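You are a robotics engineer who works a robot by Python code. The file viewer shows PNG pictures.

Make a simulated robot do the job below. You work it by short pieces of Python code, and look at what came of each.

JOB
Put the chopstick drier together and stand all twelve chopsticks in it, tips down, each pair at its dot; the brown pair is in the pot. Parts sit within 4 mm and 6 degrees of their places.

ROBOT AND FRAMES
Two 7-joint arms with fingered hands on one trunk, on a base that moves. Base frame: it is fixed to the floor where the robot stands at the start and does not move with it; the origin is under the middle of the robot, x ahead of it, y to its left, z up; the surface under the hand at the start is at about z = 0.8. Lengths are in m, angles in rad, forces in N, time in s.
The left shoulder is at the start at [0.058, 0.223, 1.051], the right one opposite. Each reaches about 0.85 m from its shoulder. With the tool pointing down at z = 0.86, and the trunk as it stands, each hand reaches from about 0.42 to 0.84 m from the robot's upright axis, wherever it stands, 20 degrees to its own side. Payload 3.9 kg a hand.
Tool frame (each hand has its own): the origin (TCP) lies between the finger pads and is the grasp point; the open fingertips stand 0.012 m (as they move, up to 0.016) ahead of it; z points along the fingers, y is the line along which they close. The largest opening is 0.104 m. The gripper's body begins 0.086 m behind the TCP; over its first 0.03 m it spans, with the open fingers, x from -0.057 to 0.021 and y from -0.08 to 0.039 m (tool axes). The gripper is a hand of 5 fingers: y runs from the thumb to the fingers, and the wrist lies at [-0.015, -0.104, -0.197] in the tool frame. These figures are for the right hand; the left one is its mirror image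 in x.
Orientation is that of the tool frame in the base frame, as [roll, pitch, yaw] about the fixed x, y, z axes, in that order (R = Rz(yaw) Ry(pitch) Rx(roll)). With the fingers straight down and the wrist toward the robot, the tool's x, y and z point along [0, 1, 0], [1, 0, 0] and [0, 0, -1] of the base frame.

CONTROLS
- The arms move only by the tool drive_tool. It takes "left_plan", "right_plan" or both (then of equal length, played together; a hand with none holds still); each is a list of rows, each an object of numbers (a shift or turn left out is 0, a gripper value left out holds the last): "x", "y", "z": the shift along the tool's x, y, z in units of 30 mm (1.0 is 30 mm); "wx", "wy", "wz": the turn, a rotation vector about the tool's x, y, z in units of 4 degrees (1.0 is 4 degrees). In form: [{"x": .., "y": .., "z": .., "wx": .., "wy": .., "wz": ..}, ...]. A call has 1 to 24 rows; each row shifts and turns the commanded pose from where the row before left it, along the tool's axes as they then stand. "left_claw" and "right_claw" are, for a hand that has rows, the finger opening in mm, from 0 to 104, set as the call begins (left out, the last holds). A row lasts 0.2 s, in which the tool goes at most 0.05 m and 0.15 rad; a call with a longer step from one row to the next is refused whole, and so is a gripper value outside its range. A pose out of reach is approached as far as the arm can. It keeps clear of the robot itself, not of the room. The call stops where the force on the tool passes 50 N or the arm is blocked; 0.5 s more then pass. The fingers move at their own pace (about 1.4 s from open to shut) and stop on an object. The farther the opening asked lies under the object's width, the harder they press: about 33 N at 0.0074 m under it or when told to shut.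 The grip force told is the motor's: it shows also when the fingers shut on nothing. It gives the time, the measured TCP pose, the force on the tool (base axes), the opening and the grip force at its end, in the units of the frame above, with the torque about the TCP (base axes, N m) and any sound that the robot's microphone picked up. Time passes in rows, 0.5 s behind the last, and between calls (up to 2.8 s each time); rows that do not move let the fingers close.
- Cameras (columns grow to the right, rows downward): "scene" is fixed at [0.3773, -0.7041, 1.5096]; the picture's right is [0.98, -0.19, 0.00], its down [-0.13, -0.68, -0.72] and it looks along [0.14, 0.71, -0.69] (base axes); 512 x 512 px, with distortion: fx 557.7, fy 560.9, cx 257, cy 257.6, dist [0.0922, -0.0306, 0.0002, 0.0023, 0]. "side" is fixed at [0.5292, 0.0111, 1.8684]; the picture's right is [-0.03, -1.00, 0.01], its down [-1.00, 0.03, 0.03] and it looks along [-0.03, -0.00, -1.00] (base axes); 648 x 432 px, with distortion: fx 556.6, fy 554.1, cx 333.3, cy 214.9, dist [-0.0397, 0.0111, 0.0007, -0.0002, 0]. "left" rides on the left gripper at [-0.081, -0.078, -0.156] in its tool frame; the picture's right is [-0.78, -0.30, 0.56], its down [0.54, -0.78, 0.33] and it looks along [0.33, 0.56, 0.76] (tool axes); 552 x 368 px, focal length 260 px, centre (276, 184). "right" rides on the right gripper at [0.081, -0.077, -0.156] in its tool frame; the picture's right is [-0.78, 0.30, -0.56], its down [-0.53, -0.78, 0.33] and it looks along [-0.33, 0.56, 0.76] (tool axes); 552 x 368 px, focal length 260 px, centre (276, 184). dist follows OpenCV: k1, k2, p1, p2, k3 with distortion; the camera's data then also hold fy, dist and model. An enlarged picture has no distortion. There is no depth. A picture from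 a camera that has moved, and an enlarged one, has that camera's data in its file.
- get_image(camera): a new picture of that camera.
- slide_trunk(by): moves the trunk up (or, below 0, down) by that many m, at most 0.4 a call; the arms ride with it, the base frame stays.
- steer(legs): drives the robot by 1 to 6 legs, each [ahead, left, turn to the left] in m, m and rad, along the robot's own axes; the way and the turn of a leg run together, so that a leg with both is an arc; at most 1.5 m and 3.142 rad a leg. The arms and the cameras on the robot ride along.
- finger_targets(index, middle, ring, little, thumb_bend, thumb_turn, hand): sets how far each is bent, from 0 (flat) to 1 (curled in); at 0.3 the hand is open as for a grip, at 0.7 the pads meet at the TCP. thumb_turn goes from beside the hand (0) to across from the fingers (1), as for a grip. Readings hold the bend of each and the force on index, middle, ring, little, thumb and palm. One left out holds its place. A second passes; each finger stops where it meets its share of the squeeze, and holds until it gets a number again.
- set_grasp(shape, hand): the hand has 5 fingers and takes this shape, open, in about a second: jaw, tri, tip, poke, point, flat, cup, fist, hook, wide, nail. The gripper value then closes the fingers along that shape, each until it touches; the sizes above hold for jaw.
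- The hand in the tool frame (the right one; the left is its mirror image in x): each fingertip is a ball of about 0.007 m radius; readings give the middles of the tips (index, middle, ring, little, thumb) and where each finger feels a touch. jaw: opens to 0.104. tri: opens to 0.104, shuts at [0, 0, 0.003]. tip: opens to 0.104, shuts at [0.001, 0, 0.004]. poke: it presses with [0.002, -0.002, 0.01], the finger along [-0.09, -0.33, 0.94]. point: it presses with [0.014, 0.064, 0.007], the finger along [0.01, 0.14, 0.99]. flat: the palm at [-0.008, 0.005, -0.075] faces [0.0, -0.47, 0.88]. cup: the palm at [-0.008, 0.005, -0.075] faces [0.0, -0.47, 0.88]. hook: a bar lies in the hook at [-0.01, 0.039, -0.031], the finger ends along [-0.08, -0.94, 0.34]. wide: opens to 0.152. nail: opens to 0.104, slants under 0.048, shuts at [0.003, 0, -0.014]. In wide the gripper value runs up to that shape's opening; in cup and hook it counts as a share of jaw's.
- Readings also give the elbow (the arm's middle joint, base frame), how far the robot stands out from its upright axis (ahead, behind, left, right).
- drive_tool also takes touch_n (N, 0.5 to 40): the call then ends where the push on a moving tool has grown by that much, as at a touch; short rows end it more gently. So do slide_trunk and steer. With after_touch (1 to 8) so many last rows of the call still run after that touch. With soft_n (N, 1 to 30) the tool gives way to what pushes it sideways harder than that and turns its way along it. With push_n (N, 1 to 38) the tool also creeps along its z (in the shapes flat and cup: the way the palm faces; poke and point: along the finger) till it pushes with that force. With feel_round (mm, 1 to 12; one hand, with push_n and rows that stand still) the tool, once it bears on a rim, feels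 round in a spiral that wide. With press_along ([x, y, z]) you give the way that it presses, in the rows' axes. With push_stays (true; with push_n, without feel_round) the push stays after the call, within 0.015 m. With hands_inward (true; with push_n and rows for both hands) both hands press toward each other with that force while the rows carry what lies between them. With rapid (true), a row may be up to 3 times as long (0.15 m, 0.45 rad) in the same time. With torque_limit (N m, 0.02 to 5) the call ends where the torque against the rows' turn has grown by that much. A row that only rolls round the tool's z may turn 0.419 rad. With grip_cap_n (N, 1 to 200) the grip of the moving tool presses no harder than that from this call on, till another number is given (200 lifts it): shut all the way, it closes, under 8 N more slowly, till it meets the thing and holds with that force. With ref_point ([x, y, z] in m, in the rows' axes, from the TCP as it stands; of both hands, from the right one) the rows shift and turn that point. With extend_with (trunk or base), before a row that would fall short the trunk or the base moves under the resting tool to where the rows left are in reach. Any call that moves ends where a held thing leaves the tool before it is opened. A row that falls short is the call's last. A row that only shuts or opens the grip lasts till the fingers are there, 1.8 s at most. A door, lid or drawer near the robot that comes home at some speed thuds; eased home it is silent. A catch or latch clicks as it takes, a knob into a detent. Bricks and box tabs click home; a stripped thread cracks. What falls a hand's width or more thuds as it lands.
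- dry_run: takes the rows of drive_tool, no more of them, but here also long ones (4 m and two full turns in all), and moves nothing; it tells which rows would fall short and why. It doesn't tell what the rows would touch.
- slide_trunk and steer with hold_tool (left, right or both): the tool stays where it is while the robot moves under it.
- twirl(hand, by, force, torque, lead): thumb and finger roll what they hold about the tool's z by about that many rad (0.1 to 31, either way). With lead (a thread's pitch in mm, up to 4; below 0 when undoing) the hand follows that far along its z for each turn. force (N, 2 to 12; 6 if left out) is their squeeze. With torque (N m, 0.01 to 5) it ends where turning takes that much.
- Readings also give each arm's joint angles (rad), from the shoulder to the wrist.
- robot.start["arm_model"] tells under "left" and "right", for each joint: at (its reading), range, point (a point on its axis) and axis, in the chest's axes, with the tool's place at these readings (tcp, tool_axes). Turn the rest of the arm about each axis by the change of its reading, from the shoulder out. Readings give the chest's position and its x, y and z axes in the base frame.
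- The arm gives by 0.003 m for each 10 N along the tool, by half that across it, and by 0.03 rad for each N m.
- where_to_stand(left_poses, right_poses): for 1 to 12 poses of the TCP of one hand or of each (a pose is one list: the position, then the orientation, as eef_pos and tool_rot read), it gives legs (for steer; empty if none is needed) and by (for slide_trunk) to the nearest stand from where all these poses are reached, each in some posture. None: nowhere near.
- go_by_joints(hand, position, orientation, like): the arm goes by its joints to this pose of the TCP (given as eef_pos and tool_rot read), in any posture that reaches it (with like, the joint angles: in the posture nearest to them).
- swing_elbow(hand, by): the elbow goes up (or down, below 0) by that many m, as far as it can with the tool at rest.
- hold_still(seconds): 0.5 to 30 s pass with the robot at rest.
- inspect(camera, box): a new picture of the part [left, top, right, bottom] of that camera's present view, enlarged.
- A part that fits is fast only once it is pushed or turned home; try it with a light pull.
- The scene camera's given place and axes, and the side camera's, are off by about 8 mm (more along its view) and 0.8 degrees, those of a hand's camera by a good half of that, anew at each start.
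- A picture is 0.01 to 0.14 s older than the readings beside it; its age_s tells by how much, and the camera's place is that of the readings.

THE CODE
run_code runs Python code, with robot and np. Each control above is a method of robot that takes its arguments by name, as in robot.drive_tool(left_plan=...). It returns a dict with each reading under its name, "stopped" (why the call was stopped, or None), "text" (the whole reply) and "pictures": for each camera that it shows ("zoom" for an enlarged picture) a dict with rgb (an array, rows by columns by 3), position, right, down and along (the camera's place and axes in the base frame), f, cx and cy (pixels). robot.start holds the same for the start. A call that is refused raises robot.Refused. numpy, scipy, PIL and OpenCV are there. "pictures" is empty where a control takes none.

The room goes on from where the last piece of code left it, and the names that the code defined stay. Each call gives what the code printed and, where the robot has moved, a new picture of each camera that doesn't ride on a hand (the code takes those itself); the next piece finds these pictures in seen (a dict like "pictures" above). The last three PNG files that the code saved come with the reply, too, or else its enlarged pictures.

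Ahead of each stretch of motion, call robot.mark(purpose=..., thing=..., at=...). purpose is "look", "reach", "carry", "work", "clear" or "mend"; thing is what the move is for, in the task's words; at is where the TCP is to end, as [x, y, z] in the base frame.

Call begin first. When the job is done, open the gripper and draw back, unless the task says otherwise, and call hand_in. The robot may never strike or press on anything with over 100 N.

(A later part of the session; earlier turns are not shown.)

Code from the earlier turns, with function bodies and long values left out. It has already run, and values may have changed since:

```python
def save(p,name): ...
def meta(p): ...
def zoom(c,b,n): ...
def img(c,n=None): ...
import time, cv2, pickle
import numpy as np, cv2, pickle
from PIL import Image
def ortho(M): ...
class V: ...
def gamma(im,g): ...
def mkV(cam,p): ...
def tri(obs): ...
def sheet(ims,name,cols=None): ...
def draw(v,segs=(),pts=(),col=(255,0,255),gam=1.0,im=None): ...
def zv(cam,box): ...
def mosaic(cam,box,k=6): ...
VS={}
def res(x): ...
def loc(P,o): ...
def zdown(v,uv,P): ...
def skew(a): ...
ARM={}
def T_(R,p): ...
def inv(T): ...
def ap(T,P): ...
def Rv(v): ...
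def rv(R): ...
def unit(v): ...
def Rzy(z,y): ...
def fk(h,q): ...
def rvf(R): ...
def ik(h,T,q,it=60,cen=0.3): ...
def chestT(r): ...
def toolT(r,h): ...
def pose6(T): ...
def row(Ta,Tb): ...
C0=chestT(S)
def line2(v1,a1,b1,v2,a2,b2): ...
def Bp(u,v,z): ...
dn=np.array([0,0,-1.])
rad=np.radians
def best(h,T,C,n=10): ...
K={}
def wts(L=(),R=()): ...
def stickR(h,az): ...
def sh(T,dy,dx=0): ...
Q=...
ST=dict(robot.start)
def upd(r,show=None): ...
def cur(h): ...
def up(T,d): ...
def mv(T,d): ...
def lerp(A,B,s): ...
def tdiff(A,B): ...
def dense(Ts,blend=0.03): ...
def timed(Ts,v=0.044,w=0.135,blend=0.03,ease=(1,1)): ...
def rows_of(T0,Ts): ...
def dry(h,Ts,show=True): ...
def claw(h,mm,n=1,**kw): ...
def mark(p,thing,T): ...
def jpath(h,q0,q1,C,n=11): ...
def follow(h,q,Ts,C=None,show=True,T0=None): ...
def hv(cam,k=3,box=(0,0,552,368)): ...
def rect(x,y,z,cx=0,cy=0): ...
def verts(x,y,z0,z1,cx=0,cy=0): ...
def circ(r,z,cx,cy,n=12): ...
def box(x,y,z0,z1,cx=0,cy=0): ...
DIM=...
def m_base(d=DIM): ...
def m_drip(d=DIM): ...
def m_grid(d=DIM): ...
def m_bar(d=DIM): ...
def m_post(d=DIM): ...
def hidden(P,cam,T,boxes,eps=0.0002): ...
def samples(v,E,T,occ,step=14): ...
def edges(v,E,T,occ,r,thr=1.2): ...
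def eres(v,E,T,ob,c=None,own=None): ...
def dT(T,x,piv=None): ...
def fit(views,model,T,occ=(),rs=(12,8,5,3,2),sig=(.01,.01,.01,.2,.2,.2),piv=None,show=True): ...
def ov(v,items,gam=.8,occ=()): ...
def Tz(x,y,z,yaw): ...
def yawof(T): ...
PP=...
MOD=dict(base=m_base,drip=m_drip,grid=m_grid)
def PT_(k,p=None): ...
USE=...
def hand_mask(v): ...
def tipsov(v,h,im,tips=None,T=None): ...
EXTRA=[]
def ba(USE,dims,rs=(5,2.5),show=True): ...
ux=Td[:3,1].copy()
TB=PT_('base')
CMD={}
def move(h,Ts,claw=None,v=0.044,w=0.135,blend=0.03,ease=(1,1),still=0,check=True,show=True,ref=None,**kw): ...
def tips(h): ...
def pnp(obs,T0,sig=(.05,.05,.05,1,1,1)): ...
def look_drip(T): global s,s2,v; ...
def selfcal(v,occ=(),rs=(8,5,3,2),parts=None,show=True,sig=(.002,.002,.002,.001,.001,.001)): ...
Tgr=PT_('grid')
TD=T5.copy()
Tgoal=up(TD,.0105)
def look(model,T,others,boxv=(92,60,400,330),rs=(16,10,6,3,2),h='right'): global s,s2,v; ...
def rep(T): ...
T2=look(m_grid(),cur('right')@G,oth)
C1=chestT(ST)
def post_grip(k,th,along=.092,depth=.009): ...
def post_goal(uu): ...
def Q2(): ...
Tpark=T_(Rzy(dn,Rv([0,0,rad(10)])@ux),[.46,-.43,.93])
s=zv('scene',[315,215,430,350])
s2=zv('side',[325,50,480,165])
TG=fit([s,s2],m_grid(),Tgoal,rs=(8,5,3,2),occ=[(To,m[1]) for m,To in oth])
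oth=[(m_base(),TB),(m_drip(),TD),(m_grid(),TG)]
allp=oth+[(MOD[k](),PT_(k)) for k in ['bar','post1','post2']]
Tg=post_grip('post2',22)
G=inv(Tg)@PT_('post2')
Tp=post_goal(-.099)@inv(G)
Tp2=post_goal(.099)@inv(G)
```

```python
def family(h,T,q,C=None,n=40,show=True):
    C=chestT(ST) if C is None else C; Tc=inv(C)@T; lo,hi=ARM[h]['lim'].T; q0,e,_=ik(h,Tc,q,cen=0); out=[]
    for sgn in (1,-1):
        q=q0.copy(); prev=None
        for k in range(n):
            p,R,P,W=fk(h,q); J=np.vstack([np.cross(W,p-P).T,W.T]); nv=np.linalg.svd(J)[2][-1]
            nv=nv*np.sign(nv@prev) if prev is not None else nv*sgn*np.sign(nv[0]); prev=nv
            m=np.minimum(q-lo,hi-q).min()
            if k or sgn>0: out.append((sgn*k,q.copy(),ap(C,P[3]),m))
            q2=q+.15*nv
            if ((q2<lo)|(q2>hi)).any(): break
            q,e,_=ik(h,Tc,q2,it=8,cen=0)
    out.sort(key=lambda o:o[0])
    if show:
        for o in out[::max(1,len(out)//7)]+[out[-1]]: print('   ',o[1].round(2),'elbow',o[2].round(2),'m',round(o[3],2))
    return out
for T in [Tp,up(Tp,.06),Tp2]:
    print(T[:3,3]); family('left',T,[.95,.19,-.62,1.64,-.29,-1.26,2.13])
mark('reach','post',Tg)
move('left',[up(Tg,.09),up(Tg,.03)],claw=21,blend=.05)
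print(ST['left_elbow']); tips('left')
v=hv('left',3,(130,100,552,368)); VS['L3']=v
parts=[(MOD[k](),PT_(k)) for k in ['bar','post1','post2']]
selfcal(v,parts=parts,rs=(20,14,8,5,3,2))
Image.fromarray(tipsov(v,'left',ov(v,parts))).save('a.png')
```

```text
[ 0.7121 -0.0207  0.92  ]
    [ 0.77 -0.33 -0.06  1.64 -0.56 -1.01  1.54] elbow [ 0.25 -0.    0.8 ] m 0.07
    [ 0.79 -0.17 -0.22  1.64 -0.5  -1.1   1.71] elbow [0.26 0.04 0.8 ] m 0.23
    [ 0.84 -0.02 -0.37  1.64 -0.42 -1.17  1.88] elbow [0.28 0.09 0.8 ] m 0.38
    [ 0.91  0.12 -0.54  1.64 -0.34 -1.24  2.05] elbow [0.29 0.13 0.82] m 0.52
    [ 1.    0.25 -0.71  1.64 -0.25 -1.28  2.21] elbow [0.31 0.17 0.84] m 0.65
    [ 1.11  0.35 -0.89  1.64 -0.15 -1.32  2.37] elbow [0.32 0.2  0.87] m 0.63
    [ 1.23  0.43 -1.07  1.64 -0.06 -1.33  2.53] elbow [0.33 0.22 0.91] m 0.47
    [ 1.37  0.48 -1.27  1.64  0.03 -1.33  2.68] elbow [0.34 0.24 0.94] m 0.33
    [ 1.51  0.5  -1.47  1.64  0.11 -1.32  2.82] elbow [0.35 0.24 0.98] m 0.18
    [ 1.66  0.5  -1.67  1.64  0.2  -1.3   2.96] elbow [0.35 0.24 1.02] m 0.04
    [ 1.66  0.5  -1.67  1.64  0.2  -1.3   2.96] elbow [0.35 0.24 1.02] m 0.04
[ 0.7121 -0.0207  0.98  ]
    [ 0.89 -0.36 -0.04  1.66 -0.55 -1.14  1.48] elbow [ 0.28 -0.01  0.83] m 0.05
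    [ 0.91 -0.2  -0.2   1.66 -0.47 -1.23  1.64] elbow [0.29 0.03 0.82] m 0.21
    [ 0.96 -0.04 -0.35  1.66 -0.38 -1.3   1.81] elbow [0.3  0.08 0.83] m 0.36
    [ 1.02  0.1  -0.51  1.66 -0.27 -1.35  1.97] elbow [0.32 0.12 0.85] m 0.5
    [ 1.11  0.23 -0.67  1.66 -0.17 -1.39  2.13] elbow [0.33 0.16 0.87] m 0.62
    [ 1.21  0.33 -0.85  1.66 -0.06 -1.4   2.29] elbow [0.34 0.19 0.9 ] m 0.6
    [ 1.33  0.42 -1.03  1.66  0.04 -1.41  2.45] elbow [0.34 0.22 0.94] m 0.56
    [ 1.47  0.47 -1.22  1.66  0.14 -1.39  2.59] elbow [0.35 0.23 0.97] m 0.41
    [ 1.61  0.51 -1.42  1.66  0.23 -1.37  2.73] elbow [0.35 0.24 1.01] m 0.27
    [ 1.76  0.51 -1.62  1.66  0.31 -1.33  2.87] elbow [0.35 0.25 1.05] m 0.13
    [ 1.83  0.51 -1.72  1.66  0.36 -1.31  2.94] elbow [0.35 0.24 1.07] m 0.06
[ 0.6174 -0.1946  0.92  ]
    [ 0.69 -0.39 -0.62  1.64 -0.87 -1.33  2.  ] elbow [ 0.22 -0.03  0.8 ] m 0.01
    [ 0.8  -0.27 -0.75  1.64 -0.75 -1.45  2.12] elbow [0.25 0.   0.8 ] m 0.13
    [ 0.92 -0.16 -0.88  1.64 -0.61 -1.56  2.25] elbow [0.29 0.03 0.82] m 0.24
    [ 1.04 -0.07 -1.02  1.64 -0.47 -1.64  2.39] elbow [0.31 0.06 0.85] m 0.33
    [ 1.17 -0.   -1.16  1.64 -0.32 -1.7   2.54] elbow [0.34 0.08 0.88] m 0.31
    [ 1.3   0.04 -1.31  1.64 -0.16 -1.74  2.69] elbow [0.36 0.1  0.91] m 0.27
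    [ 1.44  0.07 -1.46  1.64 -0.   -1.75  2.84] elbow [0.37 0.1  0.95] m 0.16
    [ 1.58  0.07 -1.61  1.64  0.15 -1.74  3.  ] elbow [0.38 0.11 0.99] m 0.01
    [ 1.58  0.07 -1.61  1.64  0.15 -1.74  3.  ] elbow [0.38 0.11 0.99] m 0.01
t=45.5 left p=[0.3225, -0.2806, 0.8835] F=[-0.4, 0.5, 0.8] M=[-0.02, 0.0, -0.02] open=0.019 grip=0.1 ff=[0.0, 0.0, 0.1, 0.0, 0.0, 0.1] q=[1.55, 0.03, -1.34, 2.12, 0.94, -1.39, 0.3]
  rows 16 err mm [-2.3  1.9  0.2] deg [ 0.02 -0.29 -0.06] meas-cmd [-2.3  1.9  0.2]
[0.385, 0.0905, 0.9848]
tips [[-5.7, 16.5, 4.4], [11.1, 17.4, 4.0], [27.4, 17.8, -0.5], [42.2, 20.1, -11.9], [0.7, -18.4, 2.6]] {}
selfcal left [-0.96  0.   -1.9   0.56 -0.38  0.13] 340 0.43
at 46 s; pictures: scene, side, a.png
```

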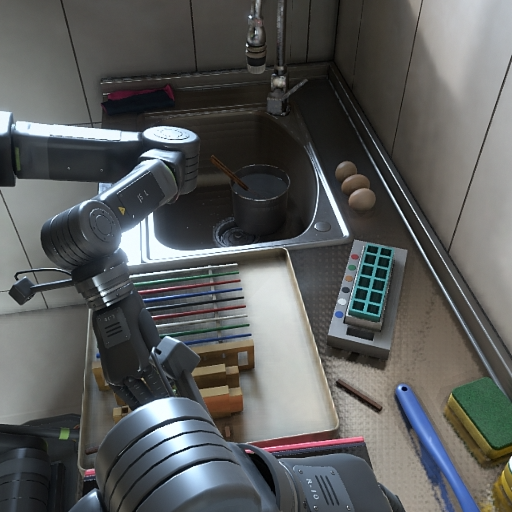

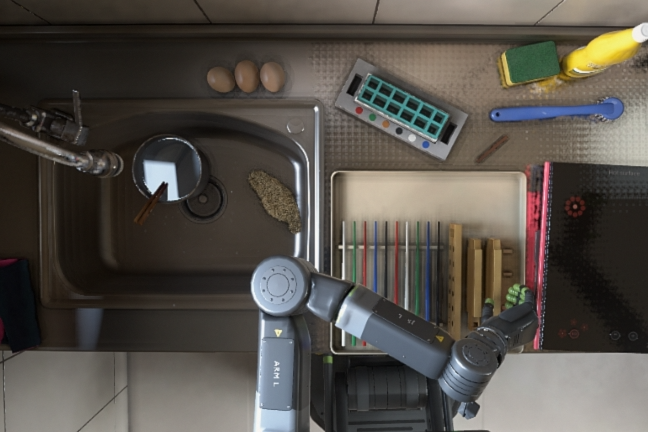

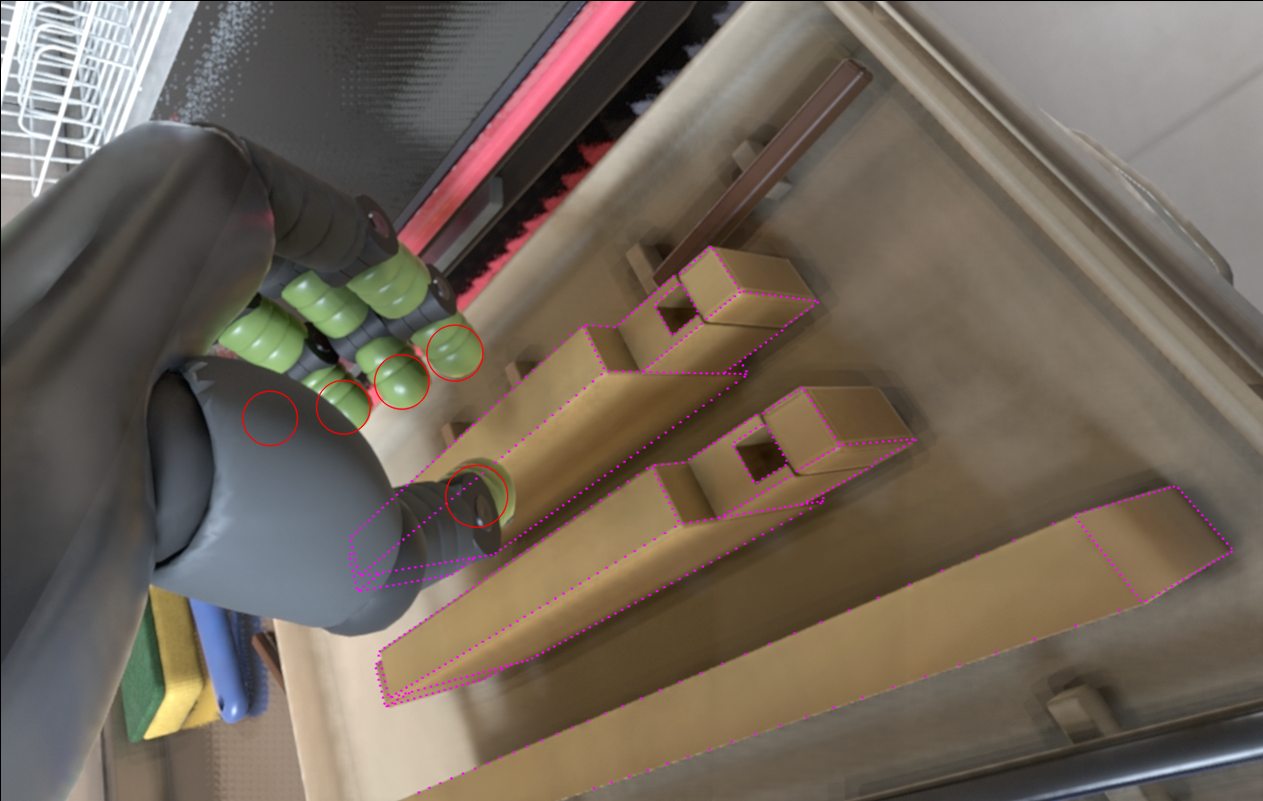

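```python
VS['side3']=s2; VS['scene3']=s
USE.update({'L2':['base','dripB','gridB'],'L3':['bar','post1','post2'],'R3':['drip'],'R9':['base','dripB'],'side3':['base','dripB','gridB'],'scene3':['base','dripB','gridB'],'R7':['base','dripB'],'R8':['base']})
VS['R8'].occ=[(T2,m_grid()[1]),(TD,m_drip()[1])]
PP['grid'][:3]=Tgr[:3,3]
for n in ['R3','R7']: selfcal(VS[n],parts=[(MOD[k](),PT_(k)) for k in USE[n]],rs=(14,8,5,3,2))
tl=ap(v.T,ST['left_fingertips'])
for i,uv in [(0,(454,348)),(1,(400,378)),(4,(484,492))]: EXTRA.append((v.crop((631.5,400.5),1263,801,1.),tl[i],np.array(uv,float),3.5))
ba(USE,[d for d in DIM if d not in('bH','kL','kT','tH','gH')])
TB=PT_('base'); TD=PT_('dripB'); TG=PT_('gridB'); Bc=TB[:3,3].copy(); bu=TB[:3,0].copy(); bv=TB[:3,1].copy(); oth=[(m_base(),TB),(m_drip(),TD),(m_grid(),TG)]
```

```text
selfcal right [ 0.44 -0.06 -0.28 -0.13 -0.09 -1.27] 135 0.29
selfcal right [-1.   -0.39 -0.07 -0.12  0.94  0.2 ] 213 0.26
side [-4.6 -4.  -4.9 -4.1  1.8 -1.9  0.1] sd [1.1 1.  0.6 1.  1.2 1.1 0.9]
scene [ -1.7  -6.    3.1   1.9  -0.1 -13.9  -0.1] sd [0.5 0.7 0.6 0.6 0.6 0.9 0.8]
right [ 0.6 -4.5  3.7 -1.5  0.  -5.2  0.1] sd [0.7 0.7 0.6 0.3 0.3 0.4 0.5]
left [ 2.5  7.6  1.1 -4.4 -3.   4.3  0. ] sd [0.9 1.  0.8 0.4 0.3 0.4 0.6]
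R0 [-0.81  0.02  0.27  0.07  0.17  0.07]
L0 [-0.51  0.22  0.73  0.27  0.21  0.2 ]
R1 [-0.26 -0.26 -0.24 -0.12  0.11  0.52]
R2 [ 0.25  0.1  -0.62  0.12  0.13 -0.64]
L1 [ 0.79 -0.11 -0.46 -0.29 -0.3  -0.16]
L2 [ 0.47  0.2   0.4   0.04 -0.17  0.  ]
L3 [-0.45 -0.08 -0.7   0.03  0.   -0.  ]
R3 [ 0.4   0.09 -0.05  0.03 -0.17 -0.36]
R9 [ 0.72  0.28  0.72  0.2  -0.28 -0.07]
R7 [-1.03 -0.15 -0.16 -0.11  0.71  0.13]
R8 [ 0.28 -0.29  0.19 -0.36 -0.26  0.01]
base [ 0.6836 -0.1185  0.8278 -2.0696] sd [0.3 0.2 0.4 0.7]
drip [ 0.5259 -0.0767  0.8274 -1.6001] sd [0.2 0.2 0.4 0.8]
grid [ 0.5205 -0.2588  0.8359 -1.6002] sd [0.2 0.2 0.4 0.7]
bar [ 0.35   -0.2097  0.8318 -0.0017] sd [0.2 0.2 0.4 0.7]
post1 [ 0.4188 -0.2489  0.8318 -0.0016] sd [0.2 0.2 0.4 0.8]
post2 [ 0.4178 -0.2848  0.8317 -0.0017] sd [0.3 0.2 0.4 0.8]
dripB [ 0.6842 -0.1174  0.8441 -2.0656] sd [0.3 0.3 0.4 1.2]
gridB [ 0.6842 -0.1179  0.855  -2.0746] sd [0.3 0.2 0.4 1. ]
{'bL': 231.38, 'bW': 95.81, 'rL': 172.18, 'rW': 59.38, 'mO': 99.01, 'mL': 15.35, 'mW': 41.38, 'dP': 27.98, 'dV': -38.74, 'dR': 7.04, 'dZ': 0.34, 'tL': 168.78, 'tW': 55.74, 'tw': 2.73, 'gL': 160.84, 'gW': 47.63, 'gw': 3.4, 'gm': 5.12, 'aL': 231.8, 'aW': 56.05, 'aT': 11.83, 'amL': 15.29, 'amW': 33.11, 'hR': 5.78, 'hV': 13.96, 'pL': 125.18, 'pW': 57.23, 'pT': 13.28, 'plL': 17.84, 'plW': 40.75, 'puL': 32.22, 'puW': 32.44, 'phZ': 12.14, 'ph': 8.83}
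{'side0': 0.27, 'scene0': 0.21, 'R0': 0.18, 'L0': 0.48, 'R1': 0.14, 'R2': 0.16, 'L1': 0.38, 'L2': 0.37, 'L3': 0.46, 'R3': 0.49, 'R9': 0.32, 'side3': 0.18, 'scene3': 0.24, 'R7': 0.24, 'R8': 0.33}
extra [1.2 1.3 0.9 0.  3.5 1.4 1.3 0.8 0.5 0.2 0.7 3.6 1.  0.9 1.9]
at 46 s; pictures: none, as the robot has not moved
```

```python
Tg=post_grip('post2',22,depth=.0095); Tg=mv(Tg,.0013*Tg[:3,1])
move('left',up(Tg,.019),claw=17.5,v=.008)
def look_post(k,ks):
    global v
    v=hv('left',3,(184,100,552,340)); parts=[(MOD[j](),PT_(j)) for j in ks]; selfcal(v,parts=parts,rs=(20,14,8,5,3,2))
    p,R,_=v.pose(); p0,R0,_=v.pose(own=np.zeros(6)); Tt=T_(R,p)@inv(T_(R0,p0))@v.T
    print('tips in post frame',(ap(inv(PT_(k))@Tt,ST['left_fingertips'])*1000).round(1).tolist())
    Image.fromarray(tipsov(v,'left',ov(v,parts),T=Tt)).save('a.png'); return Tt
Tt=look_post('post2',['bar','post1','post2']); print((Tt[:3,3]-up(Tg,.019)[:3,3])*1000)
```

```text
t=46.7 left p=[0.3241, -0.2837, 0.8727] F=[-0.4, -0.1, -0.6] M=[-0.01, -0.03, 0.02] open=0.0171 grip=0.1 ff=[0.0, 0.0, 0.0, 0.1, 0.1, 0.1] q=[1.53, 0.03, -1.36, 2.1, 0.92, -1.37, 0.29]
  rows 5 err mm [-0.6 -0.4  0.2] deg [0.2  0.39 0.04] meas-cmd [-2.9  1.6  0.4]
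selfcal left [ 1.15 -0.77 -0.17 -0.62 -0.03 -0.73] 308 0.37
tips in post frame [[-18.2, -35.9, 97.9], [-17.7, -42.6, 82.3], [-17.7, -51.1, 69.0], [-21.4, -69.3, 58.2], [15.4, -39.6, 92.3]]
[-0.7626 -0.3973  1.206 ]
at 47 s; pictures: scene, side, a.png
```

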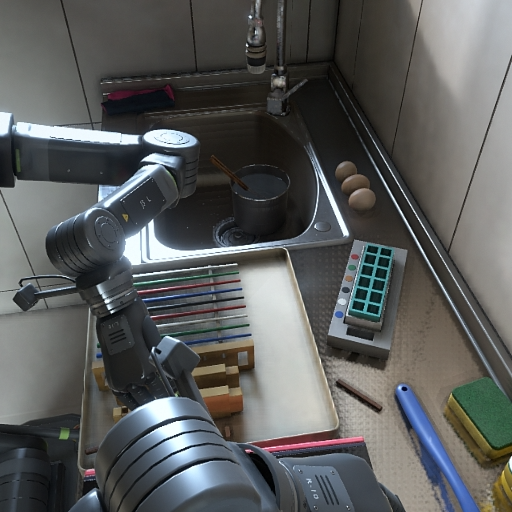

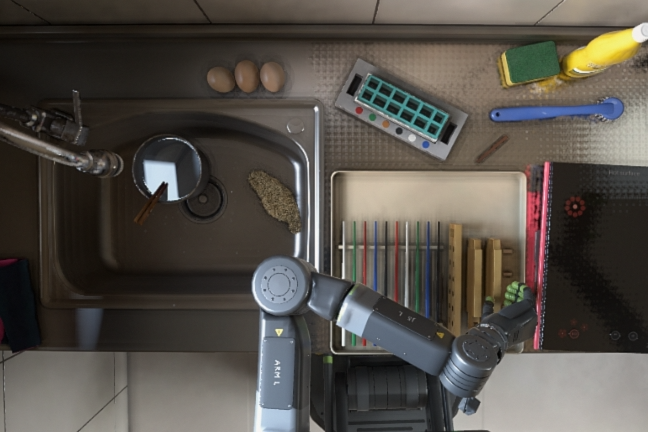

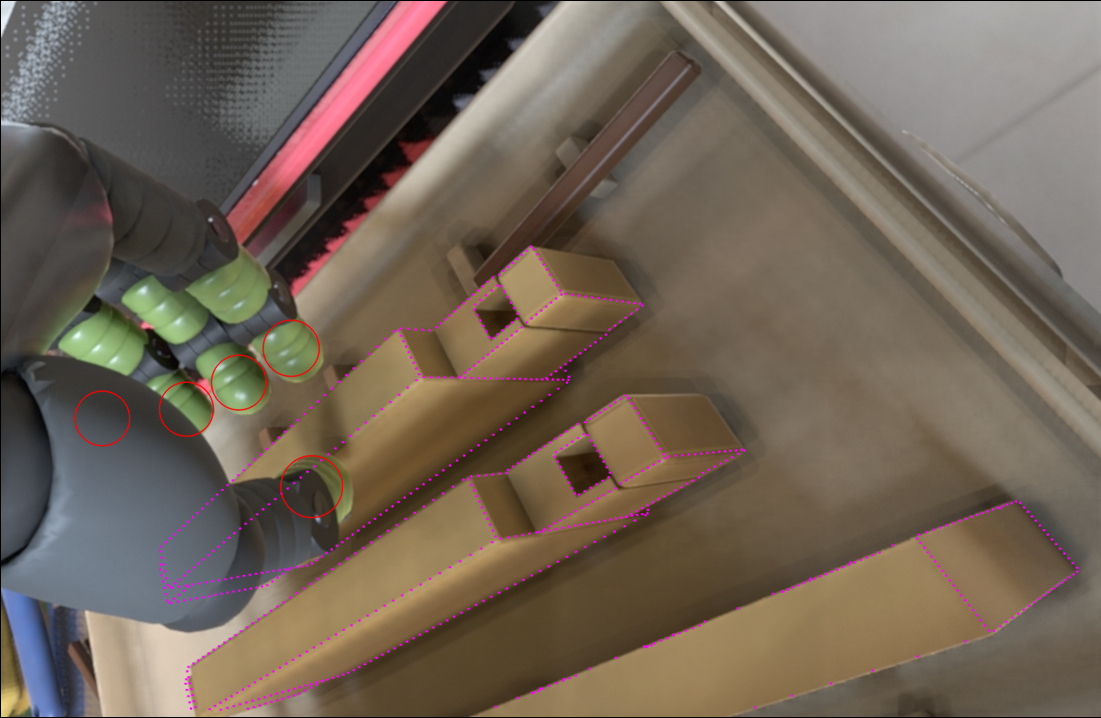

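```python
move('left',up(cur('left'),-.0205),v=.007,touch_n=4)
claw('left',0,grip_cap_n=28); tips('left')
v=hv('left',3,(184,100,552,340)); parts=[(MOD[j](),PT_(j)) for j in ['bar','post1']]
selfcal(v,parts=parts,occ=[(PT_('post2'),m_post()[1])],rs=(14,8,5,3,2))
T1=fit([v],m_post(),PT_('post2'),rs=(20,14,8,5,3,2),piv=cur('left')[:3,3]); G=inv(cur('left'))@T1
print(ap(inv(G),ST['left_fingertips'])*1000)
Image.fromarray(tipsov(v,'left',ov(v,parts+[(m_post(),T1)]))).save('a.png')
```

```text
t=48.3 left p=[0.3249, -0.2835, 0.8526] F=[0.1, -0.5, -0.1] M=[-0.03, 0.02, 0.03] open=0.017 grip=0.1 ff=[0.0, 0.0, 0.1, 0.0, 0.2, 0.1] q=[1.5, 0.04, -1.41, 2.1, 0.87, -1.35, 0.29]
  rows 6 err mm [0.8 0.2 0.4] deg [0. 0. 0.] meas-cmd [-2.1  1.8  0.8]
t=49.5 left p=[0.3252, -0.2832, 0.8529] F=[1.4, -0.6, 0.9] M=[-0.01, -0.02, -0.01] open=0.0066 grip=27.9 ff=[17.2, 6.6, 3.1, 0.0, 26.7, 0.1] q=[1.5, 0.04, -1.4, 2.1, 0.87, -1.35, 0.29]
tips [[-9.4, 11.4, 4.1], [9.6, 10.0, 3.5], [27.3, 7.2, 0.1], [43.0, 8.1, -12.0], [-2.1, -11.3, 2.0]] {'left_touch': [[-0.0093, 0.0076, 0.004], [0.0089, 0.006, 0.0033], [0.0252, 0.004, 0.0025], None, [-0.002, -0.0064, 0.0028]]}
selfcal left [ 1.5  -0.67 -0.18 -0.07 -0.36  0.32] 205 0.41
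fit: shift mm [ 6.38 -3.55 -9.17] deg [ 0.6  -3.62  3.58] sd [1.01 0.76 1.33 0.46 0.48 0.25] [(60, 0.89)]
[[ -8.2607 -23.9414 106.6352]
 [ -7.9091 -30.4321  88.7168]
 [ -6.0097 -39.1641  72.8161]
 [ -7.4491 -55.5694  61.7479]
 [ 14.0452 -28.0118  98.9627]]
at 50 s; pictures: scene, side, a.png
```

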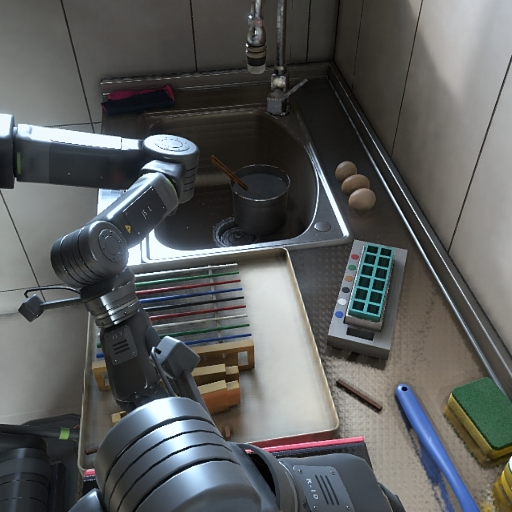

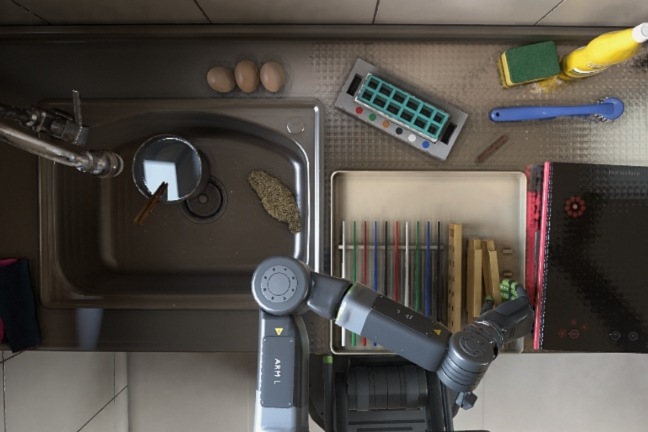

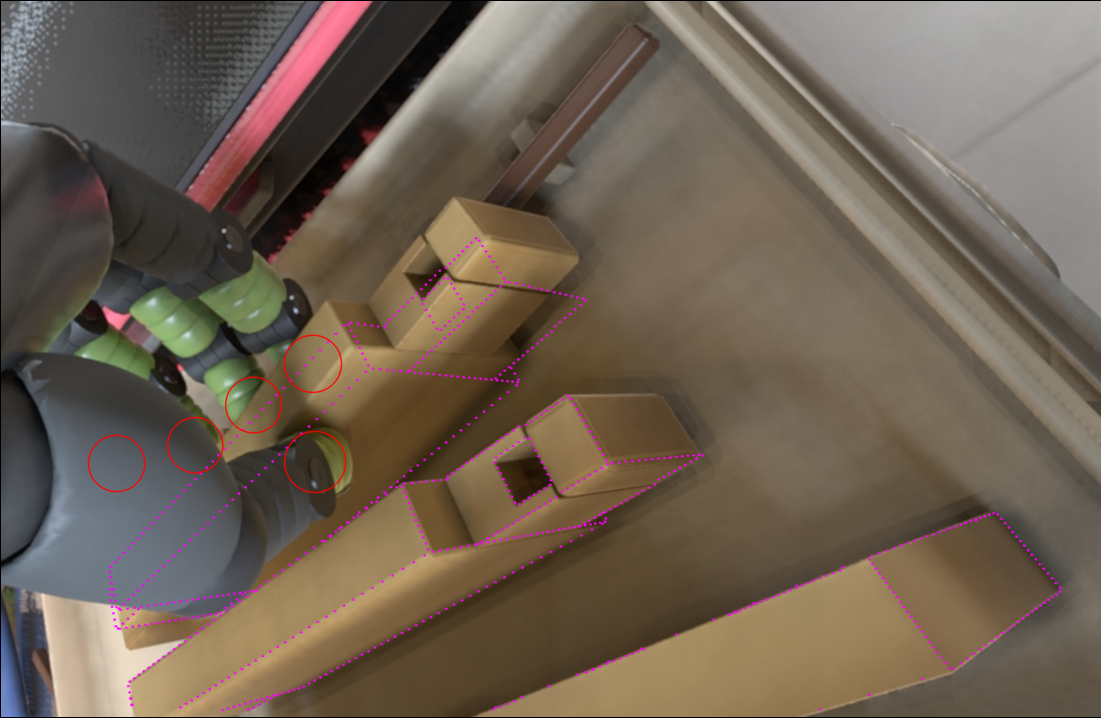

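```python
lib8=r'''
def score(views,model,T,occ=()):
    n=0;tot=0
    for v in views:
        oc=[(T,model[1])]+list(occ); o=edges(v,model[0],T,oc,3); tot+=len(samples(v,model[0],T,oc)[0])
        if len(o[0]): n+=np.exp(-.5*(eres(v,model[0],T,o)/.9)**2).sum()
    return n,tot
def mfit(views,model,T,piv=None,n=30,sp=(.002,.002,.002,.08,.08,.08),occ=(),rs=(16,10,6,3,2),sig=(.004,.004,.004,.2,.2,.2),show=True):
    out=[]; g=np.random.default_rng(1); Tb=T
    for k in range(n):
        if k>=n*.6 and out: Tb=max(out,key=lambda o:o[0][0])[1]
        T0=dT(Tb,g.normal(size=6)*np.array(sp)*(0 if k==0 else 1 if k<n*.6 else .35),piv)
        try: T1=fit(views,model,T0,occ=occ,rs=rs,sig=sig,piv=piv,show=False); out.append((score(views,model,T1,occ),T1))
        except Exception as e: pass
    out.sort(key=lambda o:-o[0][0]); T1=fit(views,model,out[0][1],occ=occ,rs=(3,2),sig=sig,piv=piv,show=False)
    if show:
        p=T[:3,3] if piv is None else piv
        print('mfit',[round(o[0][0]) for o in out[:6]],'of',out[0][0][1],'shift at pivot',((ap(T1@inv(T),p)-p)*1000).round(1),'deg',np.degrees(rv(T1[:3,:3]@T[:3,:3].T)).round(1))
    return T1
'''
open('lib8.py','w').write(lib8); exec(lib8)
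s2=zv('side',[440,215,548,345])
t=time.time(); T1=mfit([v,s2],m_post(),dT(PT_('post2'),np.array([0,0,0,0,0,.12]),cur('left')[:3,3]),piv=cur('left')[:3,3],occ=[(T,m[1]) for m,T in parts]); print(time.time()-t)
G=inv(cur('left'))@T1; print(np.degrees(rv(T1[:3,:3]@PT_('post2')[:3,:3].T)))
print(ap(inv(G),ST['left_fingertips'])*1000)
Image.fromarray(ov(v,parts+[(m_post(),T1)])).save('a.png'); Image.fromarray(ov(s2,parts+[(m_post(),T1)])).save('b.png')
print('corners in post1 frame',(ap(inv(PT_('post1'))@T1,[[.0066,y,z] for y,z in [(-.0285,0),(.0285,0),(-.02,-.018),(.02,-.018)]])*1000).round(1))
```

```text
mfit [119, 118, 118, 117, 117, 117] of 219 shift at pivot [-1.5 -1.6  0.3] deg [1.  0.  0.3]
12.76923394203186
[ 0.9507 -0.0517  7.2226]
[[-10.1711 -13.6396  99.5658]
 [-10.8779 -21.2388  82.0995]
 [ -9.8904 -30.9386  66.6843]
 [-11.8531 -48.0144  56.7709]
 [ 11.6501 -18.0422  90.7656]]
corners in post1 frame [[-19.5 -29.1   3.1]
 [-18.6  27.9   3.1]
 [-17.1 -20.6 -14.8]
 [-16.5  19.4 -14.7]]
at 50 s; pictures: a.png, b.png
```

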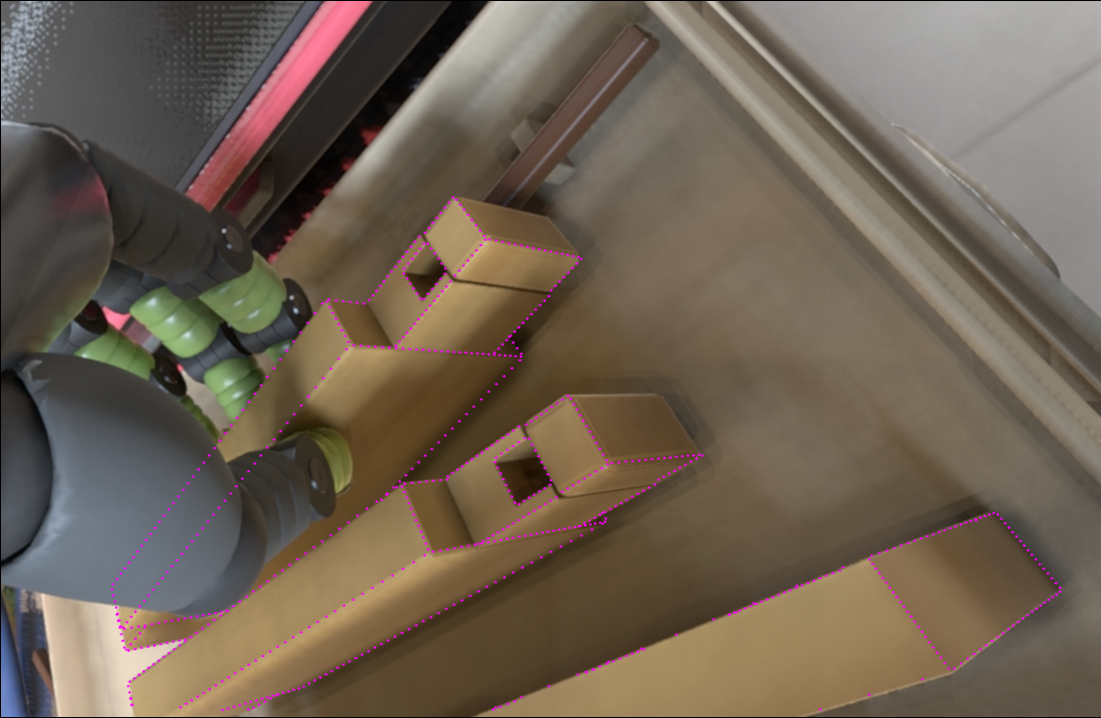

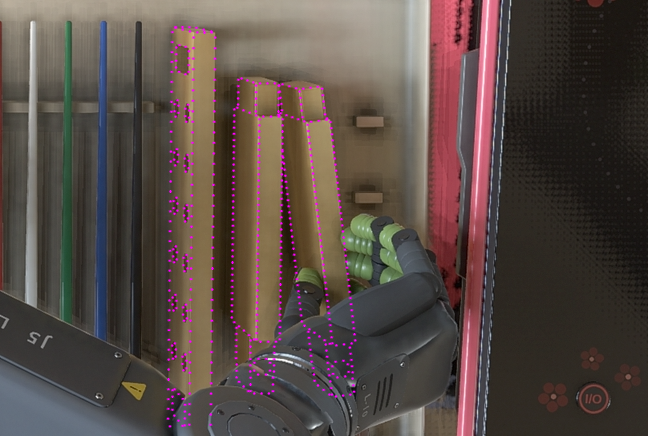

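```python
Tp=post_goal(-.099)@inv(G); print(Tp)
mark('carry','post',Tp)
T0=cur('left'); Tl=dT(T0,np.array([0,-.001,.05,0,0,-.08])); Tl2=up(Tl,.07); Th=up(Tp,.10)
Tm=lerp(Tl2,Th,.6)
dry('left',[Tl,Tl2,Tm,Th,Tp])
move('left',[Tl,Tl2,Tm],blend=[.02,.05],ease=(1,0))
print(ST['left_elbow']); tips('left')
```

```text
[[-0.2726  0.4645  0.8426  0.7125]
 [ 0.2761  0.8766 -0.394  -0.0218]
 [-0.9216  0.1253 -0.3673  0.9188]
 [ 0.      0.      0.      1.    ]]
dry: every row is in reach
STOPPED: stopped in row 16 (left hand): the arm was blocked (forearm on something outside); the commanded pose is now the measured one
t=54.0 left p=[0.5329, -0.1395, 1.0037] F=[-0.5, 0.0, -1.0] M=[-0.01, 0.04, -0.01] open=0.0062 grip=28.1 ff=[15.6, 8.5, 4.6, 0.0, 25.4, 0.0] q=[1.13, 0.46, -0.8, 2.2, 0.33, -1.15, 1.05]
  rows 16 err mm [-24.7 -12.7   3.3] deg [ 6.95 -2.46 -6.63] meas-cmd [0. 0. 0.]
[0.3137, 0.2323, 0.8841]
tips [[-6.5, 12.0, 4.8], [11.4, 12.3, 3.2], [28.1, 8.2, -0.8], [43.0, 8.1, -12.0], [1.2, -11.3, 1.6]] {'left_touch': [[-0.0061, 0.0081, 0.0043], [0.0109, 0.0064, 0.0043], [0.0252, 0.0063, 0.0047], None, [0.0, -0.0064, 0.0025]]}
at 54 s; hardest press of base, trunk or arm so far: 34 N; pictures: scene, side
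```

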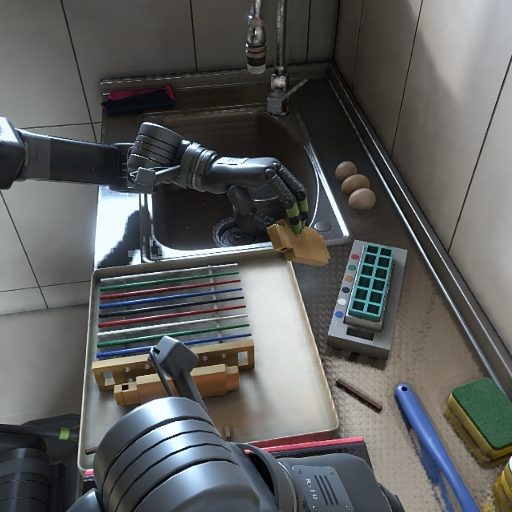

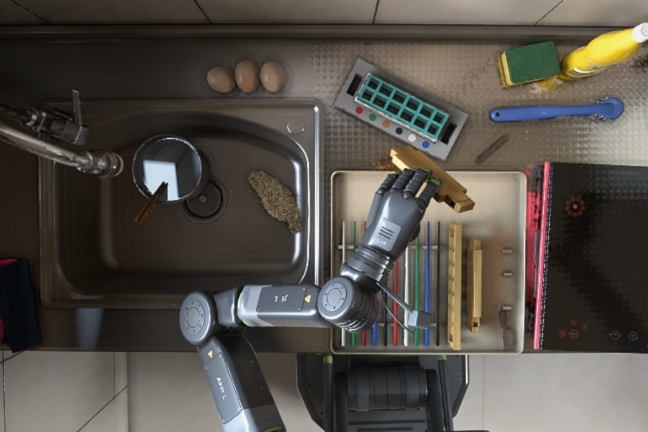

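```python
qB=np.array(ST['left_joint angles']); TBend=cur('left')
mark('mend','post',cur('left'))
r=upd(robot.swing_elbow(hand='left',by=0.15),'left'); print(ST['left_elbow']); CMD['left']=cur('left')
def simq(h,q,Ts,C,W=np.ones(7),rest=None,kr=0,lam=1e-4):
    q=np.array(q,float); Ci=inv(C); lo,hi=ARM[h]['lim'].T; p,R,_,_=fk(h,q); off=T_(R,p)
    D=dense(Ts,0)[::4]+[Ts[-1]]; el=[]; corr=inv(Ci@Ts[0])@off
    for T in D:
        Tc=Ci@T@corr
        for it in range(2):
            p,R,P,Wx=fk(h,q); e=np.r_[Tc[:3,3]-p,rvf(Tc[:3,:3]@R.T)]; J=np.vstack([np.cross(Wx,p-P).T,Wx.T]); w=W.copy()
            for _ in range(3):
                Ji=(w[:,None]*J.T)@np.linalg.inv(J@(w[:,None]*J.T)+lam*np.eye(6)); dq=Ji@e
                if rest is not None and it==0: dq=dq+(np.eye(7)-Ji@J)@(kr*(rest-q)*(w>0))
                bad=((q>=hi-1e-6)&(dq>0))|((q<=lo+1e-6)&(dq<0))
                if not bad.any(): break
                w[bad]=0
            q=np.clip(q+dq,lo,hi)
        el.append(np.r_[ap(C,P[3]),np.minimum(q-lo,hi-q).min(),np.linalg.norm(e)])
    return q,np.array(el)
C2=chestT(ST)
def Tq(h,q,C): p,R,_,_=fk(h,q); return C@T_(R,p)
qa=[1.5,0.04,-1.4,2.1,0.87,-1.35,0.29]
print('actual',qB, 'sim',simq('left',qa,[T0,Tl,Tl2,TBend],C2)[0])
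q0=[1.7,0.42,-0.7,1.56,0.87,-2.0,0.7]; q1=[1.55,0.03,-1.34,2.12,0.94,-1.39,0.3]
print('actual',q1,'sim',simq('left',q0,[Tq('left',q0,C2),up(Tq('left',q1,C2),.06),Tq('left',q1,C2)],C2)[0])
for q0,q1,dz in [([2.17,0.38,-1.54,1.4,1.11,-1.65,1.44],[2.26,1.54,-1.2,1.92,1.66,-1.6,0.27],0),([2.14,0.99,-1.42,2.2,1.24,-1.54,1.22],[2.22,0.39,-1.52,1.38,1.15,-1.66,1.37],.03),([2.17,0.45,-1.54,1.71,0.88,-1.66,1.48],[2.15,1.13,-1.37,2.16,1.31,-1.52,1.04],.03)]:
    A,B=Tq('right',q0,C1),Tq('right',q1,C1); print('actual',q1,'sim',simq('right',q0,[A,up(lerp(A,B,.5),dz),B],C1)[0])
```

```text
t=55.6 left p=[0.535, -0.1383, 1.0033] F=[0.3, 0.3, -1.7] M=[0.02, 0.01, 0.02] open=0.0068 grip=27.9 ff=[15.0, 9.3, 3.3, 0.0, 26.4, 0.1] q=[1.67, 0.69, -1.42, 2.2, 0.27, -0.99, 1.65]
[0.3234, 0.2954, 1.0274]
actual [ 1.126  0.457 -0.805  2.199  0.326 -1.152  1.051] sim [ 1.0865  0.4245 -0.7552  2.2013  0.3241 -1.1761  1.0033]
actual [1.55, 0.03, -1.34, 2.12, 0.94, -1.39, 0.3] sim [ 1.379  -0.021  -1.2233  2.12    0.8605 -1.5405  0.1803]
actual [2.26, 1.54, -1.2, 1.92, 1.66, -1.6, 0.27] sim [ 2.3373  1.5408 -1.2792  1.92    1.6617 -1.5974  0.2698]
actual [2.22, 0.39, -1.52, 1.38, 1.15, -1.66, 1.37] sim [ 2.209   0.3894 -1.5026  1.38    1.1371 -1.67    1.3654]
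actual [2.15, 1.13, -1.37, 2.16, 1.31, -1.52, 1.04] sim [ 2.1566  1.1306 -1.3778  2.16    1.3114 -1.517   1.0408]
at 56 s; hardest press of base, trunk or arm so far: 34 N; pictures: scene, side
```

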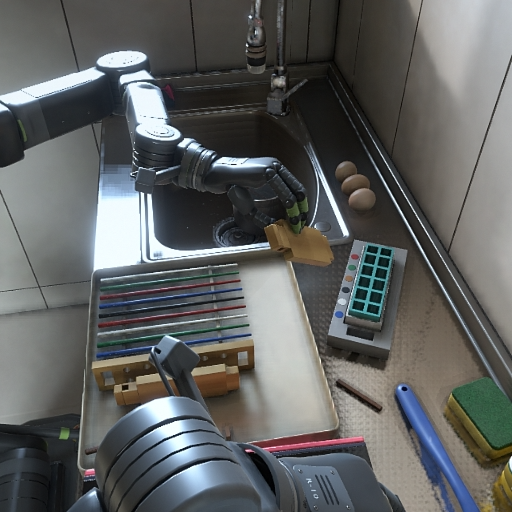

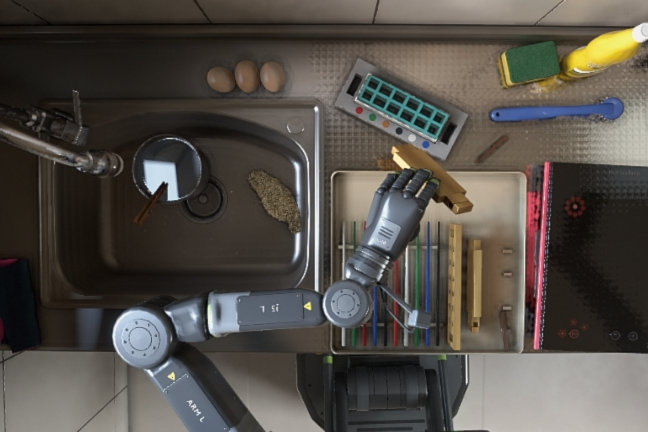

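```python
_move=move
def pred(h,Ts,q=None,T0=None,C=None,show=True):
    q=ST[h+'_joint angles'] if q is None else q; C=chestT(ST) if C is None else C; T0=cur(h) if T0 is None else T0; worst=9
    for T in Ts:
        q,el=simq(h,q,[T0,T],C); T0=T; k=el[:,0]>.13; zz=el[k,2].min() if k.any() else 9; worst=min(worst,zz)
        if show: print('   ',T[:3,3].round(3),'q',q.round(2),'elbow',el[-1,:3].round(3),'min z',round(zz,3),'margin',round(el[:,3].min(),2),'err',round(el[:,4].max(),3))
    return q,worst
def move(h,Ts,zmin=.925,**kw):
    if not isinstance(Ts,list): Ts=[Ts]
    q,z=pred(h,Ts,show=False)
    if z<zmin: pred(h,Ts); raise RuntimeError('elbow too low')
    r=_move(h,Ts,**kw)
    if kw.get('show',True): print('  elbow',ST[h+'_elbow'],'pred dq',(np.array(ST[h+'_joint angles'])-q).round(2))
    return r
v=hv('left',3,(184,100,552,340)); s2=zv('side',[370,125,490,220]); s=zv('scene',[255,195,345,285])
T1=mfit([v,s,s2],m_post(),cur('left')@G,piv=cur('left')[:3,3],n=20,sp=(.001,.001,.001,.05,.05,.05)); G=inv(cur('left'))@T1
print(ap(inv(G),ST['left_fingertips'])*1000)
it=[(m_post(),T1)]; Image.fromarray(ov(v,it)).save('a.png'); sheet([ov(s,it),ov(s2,it)],'b')
Tp=post_goal(-.099)@inv(G); print(Tp)
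pred('left',[up(Tp,.075),up(Tp,.025),Tp])
```

```text
mfit [168, 161, 106, 101, 98, 98] of 410 shift at pivot [ 0.8  2.8 -3.1] deg [ -1.8   0.4 -10.7]
[[-12.3537 -15.3147  99.6855]
 [-12.7377 -22.2133  85.7689]
 [ -9.8694 -34.8721  70.5781]
 [ -7.8574 -52.6452  63.8515]
 [ 10.2096 -16.7746  90.936 ]]
[[-0.4412  0.3846  0.8108  0.7141]
 [ 0.231   0.9217 -0.3115 -0.0206]
 [-0.8672  0.0498 -0.4955  0.9226]
 [ 0.      0.      0.      1.    ]]
    [ 0.714 -0.021  0.998] q [ 1.49  0.35 -1.1   1.58  0.13 -1.61  2.39] elbow [0.366 0.196 0.975] min z 0.973 margin 0.32 err 0.0
    [ 0.714 -0.021  0.948] q [ 1.4   0.36 -1.15  1.58  0.07 -1.56  2.46] elbow [0.358 0.2   0.949] min z 0.949 margin 0.4 err 0.0
    [ 0.714 -0.021  0.923] q [ 1.36  0.36 -1.17  1.57  0.03 -1.53  2.49] elbow [0.353 0.201 0.937] min z 0.937 margin 0.45 err 0.0
at 56 s; hardest press of base, trunk or arm so far: 34 N; pictures: a.png, b.png
```

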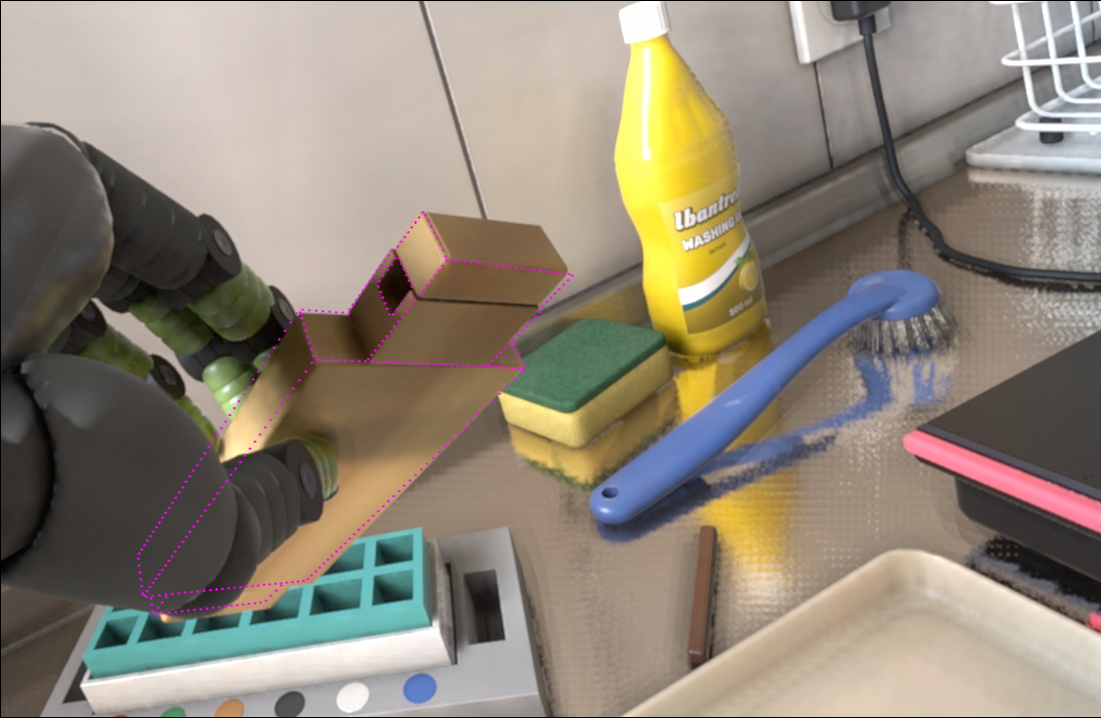

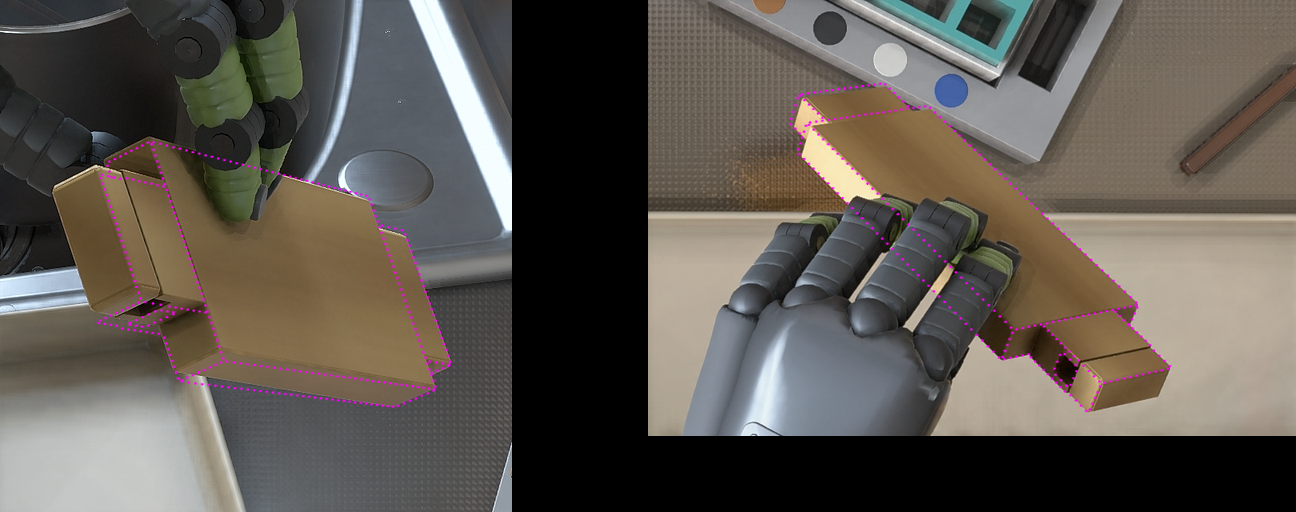

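```python
lib9=r'''
_m_post=m_post
def m_post(d=DIM):
    E,B=_m_post(d); return E,[(lo+.0007,hi-.0007) for lo,hi in B]
def hand_occ(h,T=None):
    o=max(ST[h+'_opening'],0)/2; a=np.array
    B=[(a([-.058,-.075,-.17]),a([.024,.04,-.062])),(a([-.05,o+.012,-.062]),a([.014,o*.5+.042,-.012])),(a([-.035,o+.002,-.012]),a([.013,o*.6+.03,.010])),
       (a([-.008,-o-.02,-.02]),a([.008,-o-.002,.009])),(a([-.012,-o*.7-.04,-.07]),a([.012,-o*.7-.014,-.02])),(a([-.06,-.15,-.25]),a([.03,-.04,-.13]))]
    if h=='left': B=[(a([-hi[0],lo[1],lo[2]]),a([-lo[0],hi[1],hi[2]])) for lo,hi in B]
    return (cur(h) if T is None else T,B)
'''
open('lib9.py','w').write(lib9); exec(lib9); MOD.update(post1=m_post,post2=m_post)
T1=mfit([v,s,s2],m_post(),T1,piv=cur('left')[:3,3],n=12,sp=(.001,.001,.001,.03,.03,.03),occ=[hand_occ('left')]); G=inv(cur('left'))@T1
Tp=post_goal(-.099)@inv(G)
mark('carry','post',Tp)
move('left',[up(Tp,.08),up(Tp,.05)],blend=.03)
def look_held(h,model,T,others,boxs,boxs2,boxv=(184,100,552,340),n=14,sp=.03,cal=True,extra=()):
    global v,s,s2
    v=hv(h,3,boxv); s=zv('scene',boxs); s2=zv('side',boxs2); oc=[(To,m[1]) for m,To in others]+[hand_occ(h)]
    if cal: selfcal(v,[(T,model[1]),hand_occ(h)],parts=others,rs=(14,8,5,3,2))
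    T=mfit([v,s,s2]+list(extra),model,T,piv=cur(h)[:3,3],n=n,sp=(.001,.001,.001,sp,sp,sp),occ=oc)
    it=[(model,T)]+others
    Image.fromarray(ov(v,it,occ=[hand_occ(h)])).save('a.png'); sheet([ov(s,it,occ=[hand_occ(h)]),ov(s2,it,occ=[hand_occ(h)])],'b'); return T
def rep_post(T,uu):
    D=inv(post_goal(uu))@T; print('tenon end',(ap(D,[0,0,-.018])*1000).round(1),'deg',np.degrees(rv(D[:3,:3])).round(2))
T2=look_held('left',m_post(),cur('left')@G,oth,[340,130,440,280],[310,20,440,125],boxv=(184,100,552,368)); rep_post(T2,-.099)
```

```text
mfit [169, 168, 167, 167, 166, 166] of 339 shift at pivot [-0.1  0.1  0.2] deg [-0.  -0.1  0.1]
t=58.9 left p=[0.7133, -0.0211, 0.9729] F=[0.7, 0.2, -0.9] M=[0.02, 0.0, 0.03] open=0.0065 grip=28.2 ff=[15.7, 7.7, 2.5, 0.0, 25.5, 0.1] q=[1.46, 0.36, -1.14, 1.59, 0.11, -1.58, 2.44]
  rows 14 err mm [-1.  -0.4  0.5] deg [ 0.22 -0.11 -0.05] meas-cmd [-1.  -0.4  0.5]
  elbow [0.3631, 0.2039, 0.9633] pred dq [ 0.01  0.01 -0.01  0.01  0.01 -0.    0.01]
selfcal left [0. 0. 0. 0. 0. 0.] 0 nan
mfit [137, 132, 132, 132, 132, 131] of 287 shift at pivot [-0.3  0.3  0.4] deg [ 1.6 -1.2  2.7]
tenon end [-4.6 -0.5 33. ] deg [0.31 2.22 2.66]
at 59 s; hardest press of base, trunk or arm so far: 34 N; pictures: scene, side, a.png, b.png
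```

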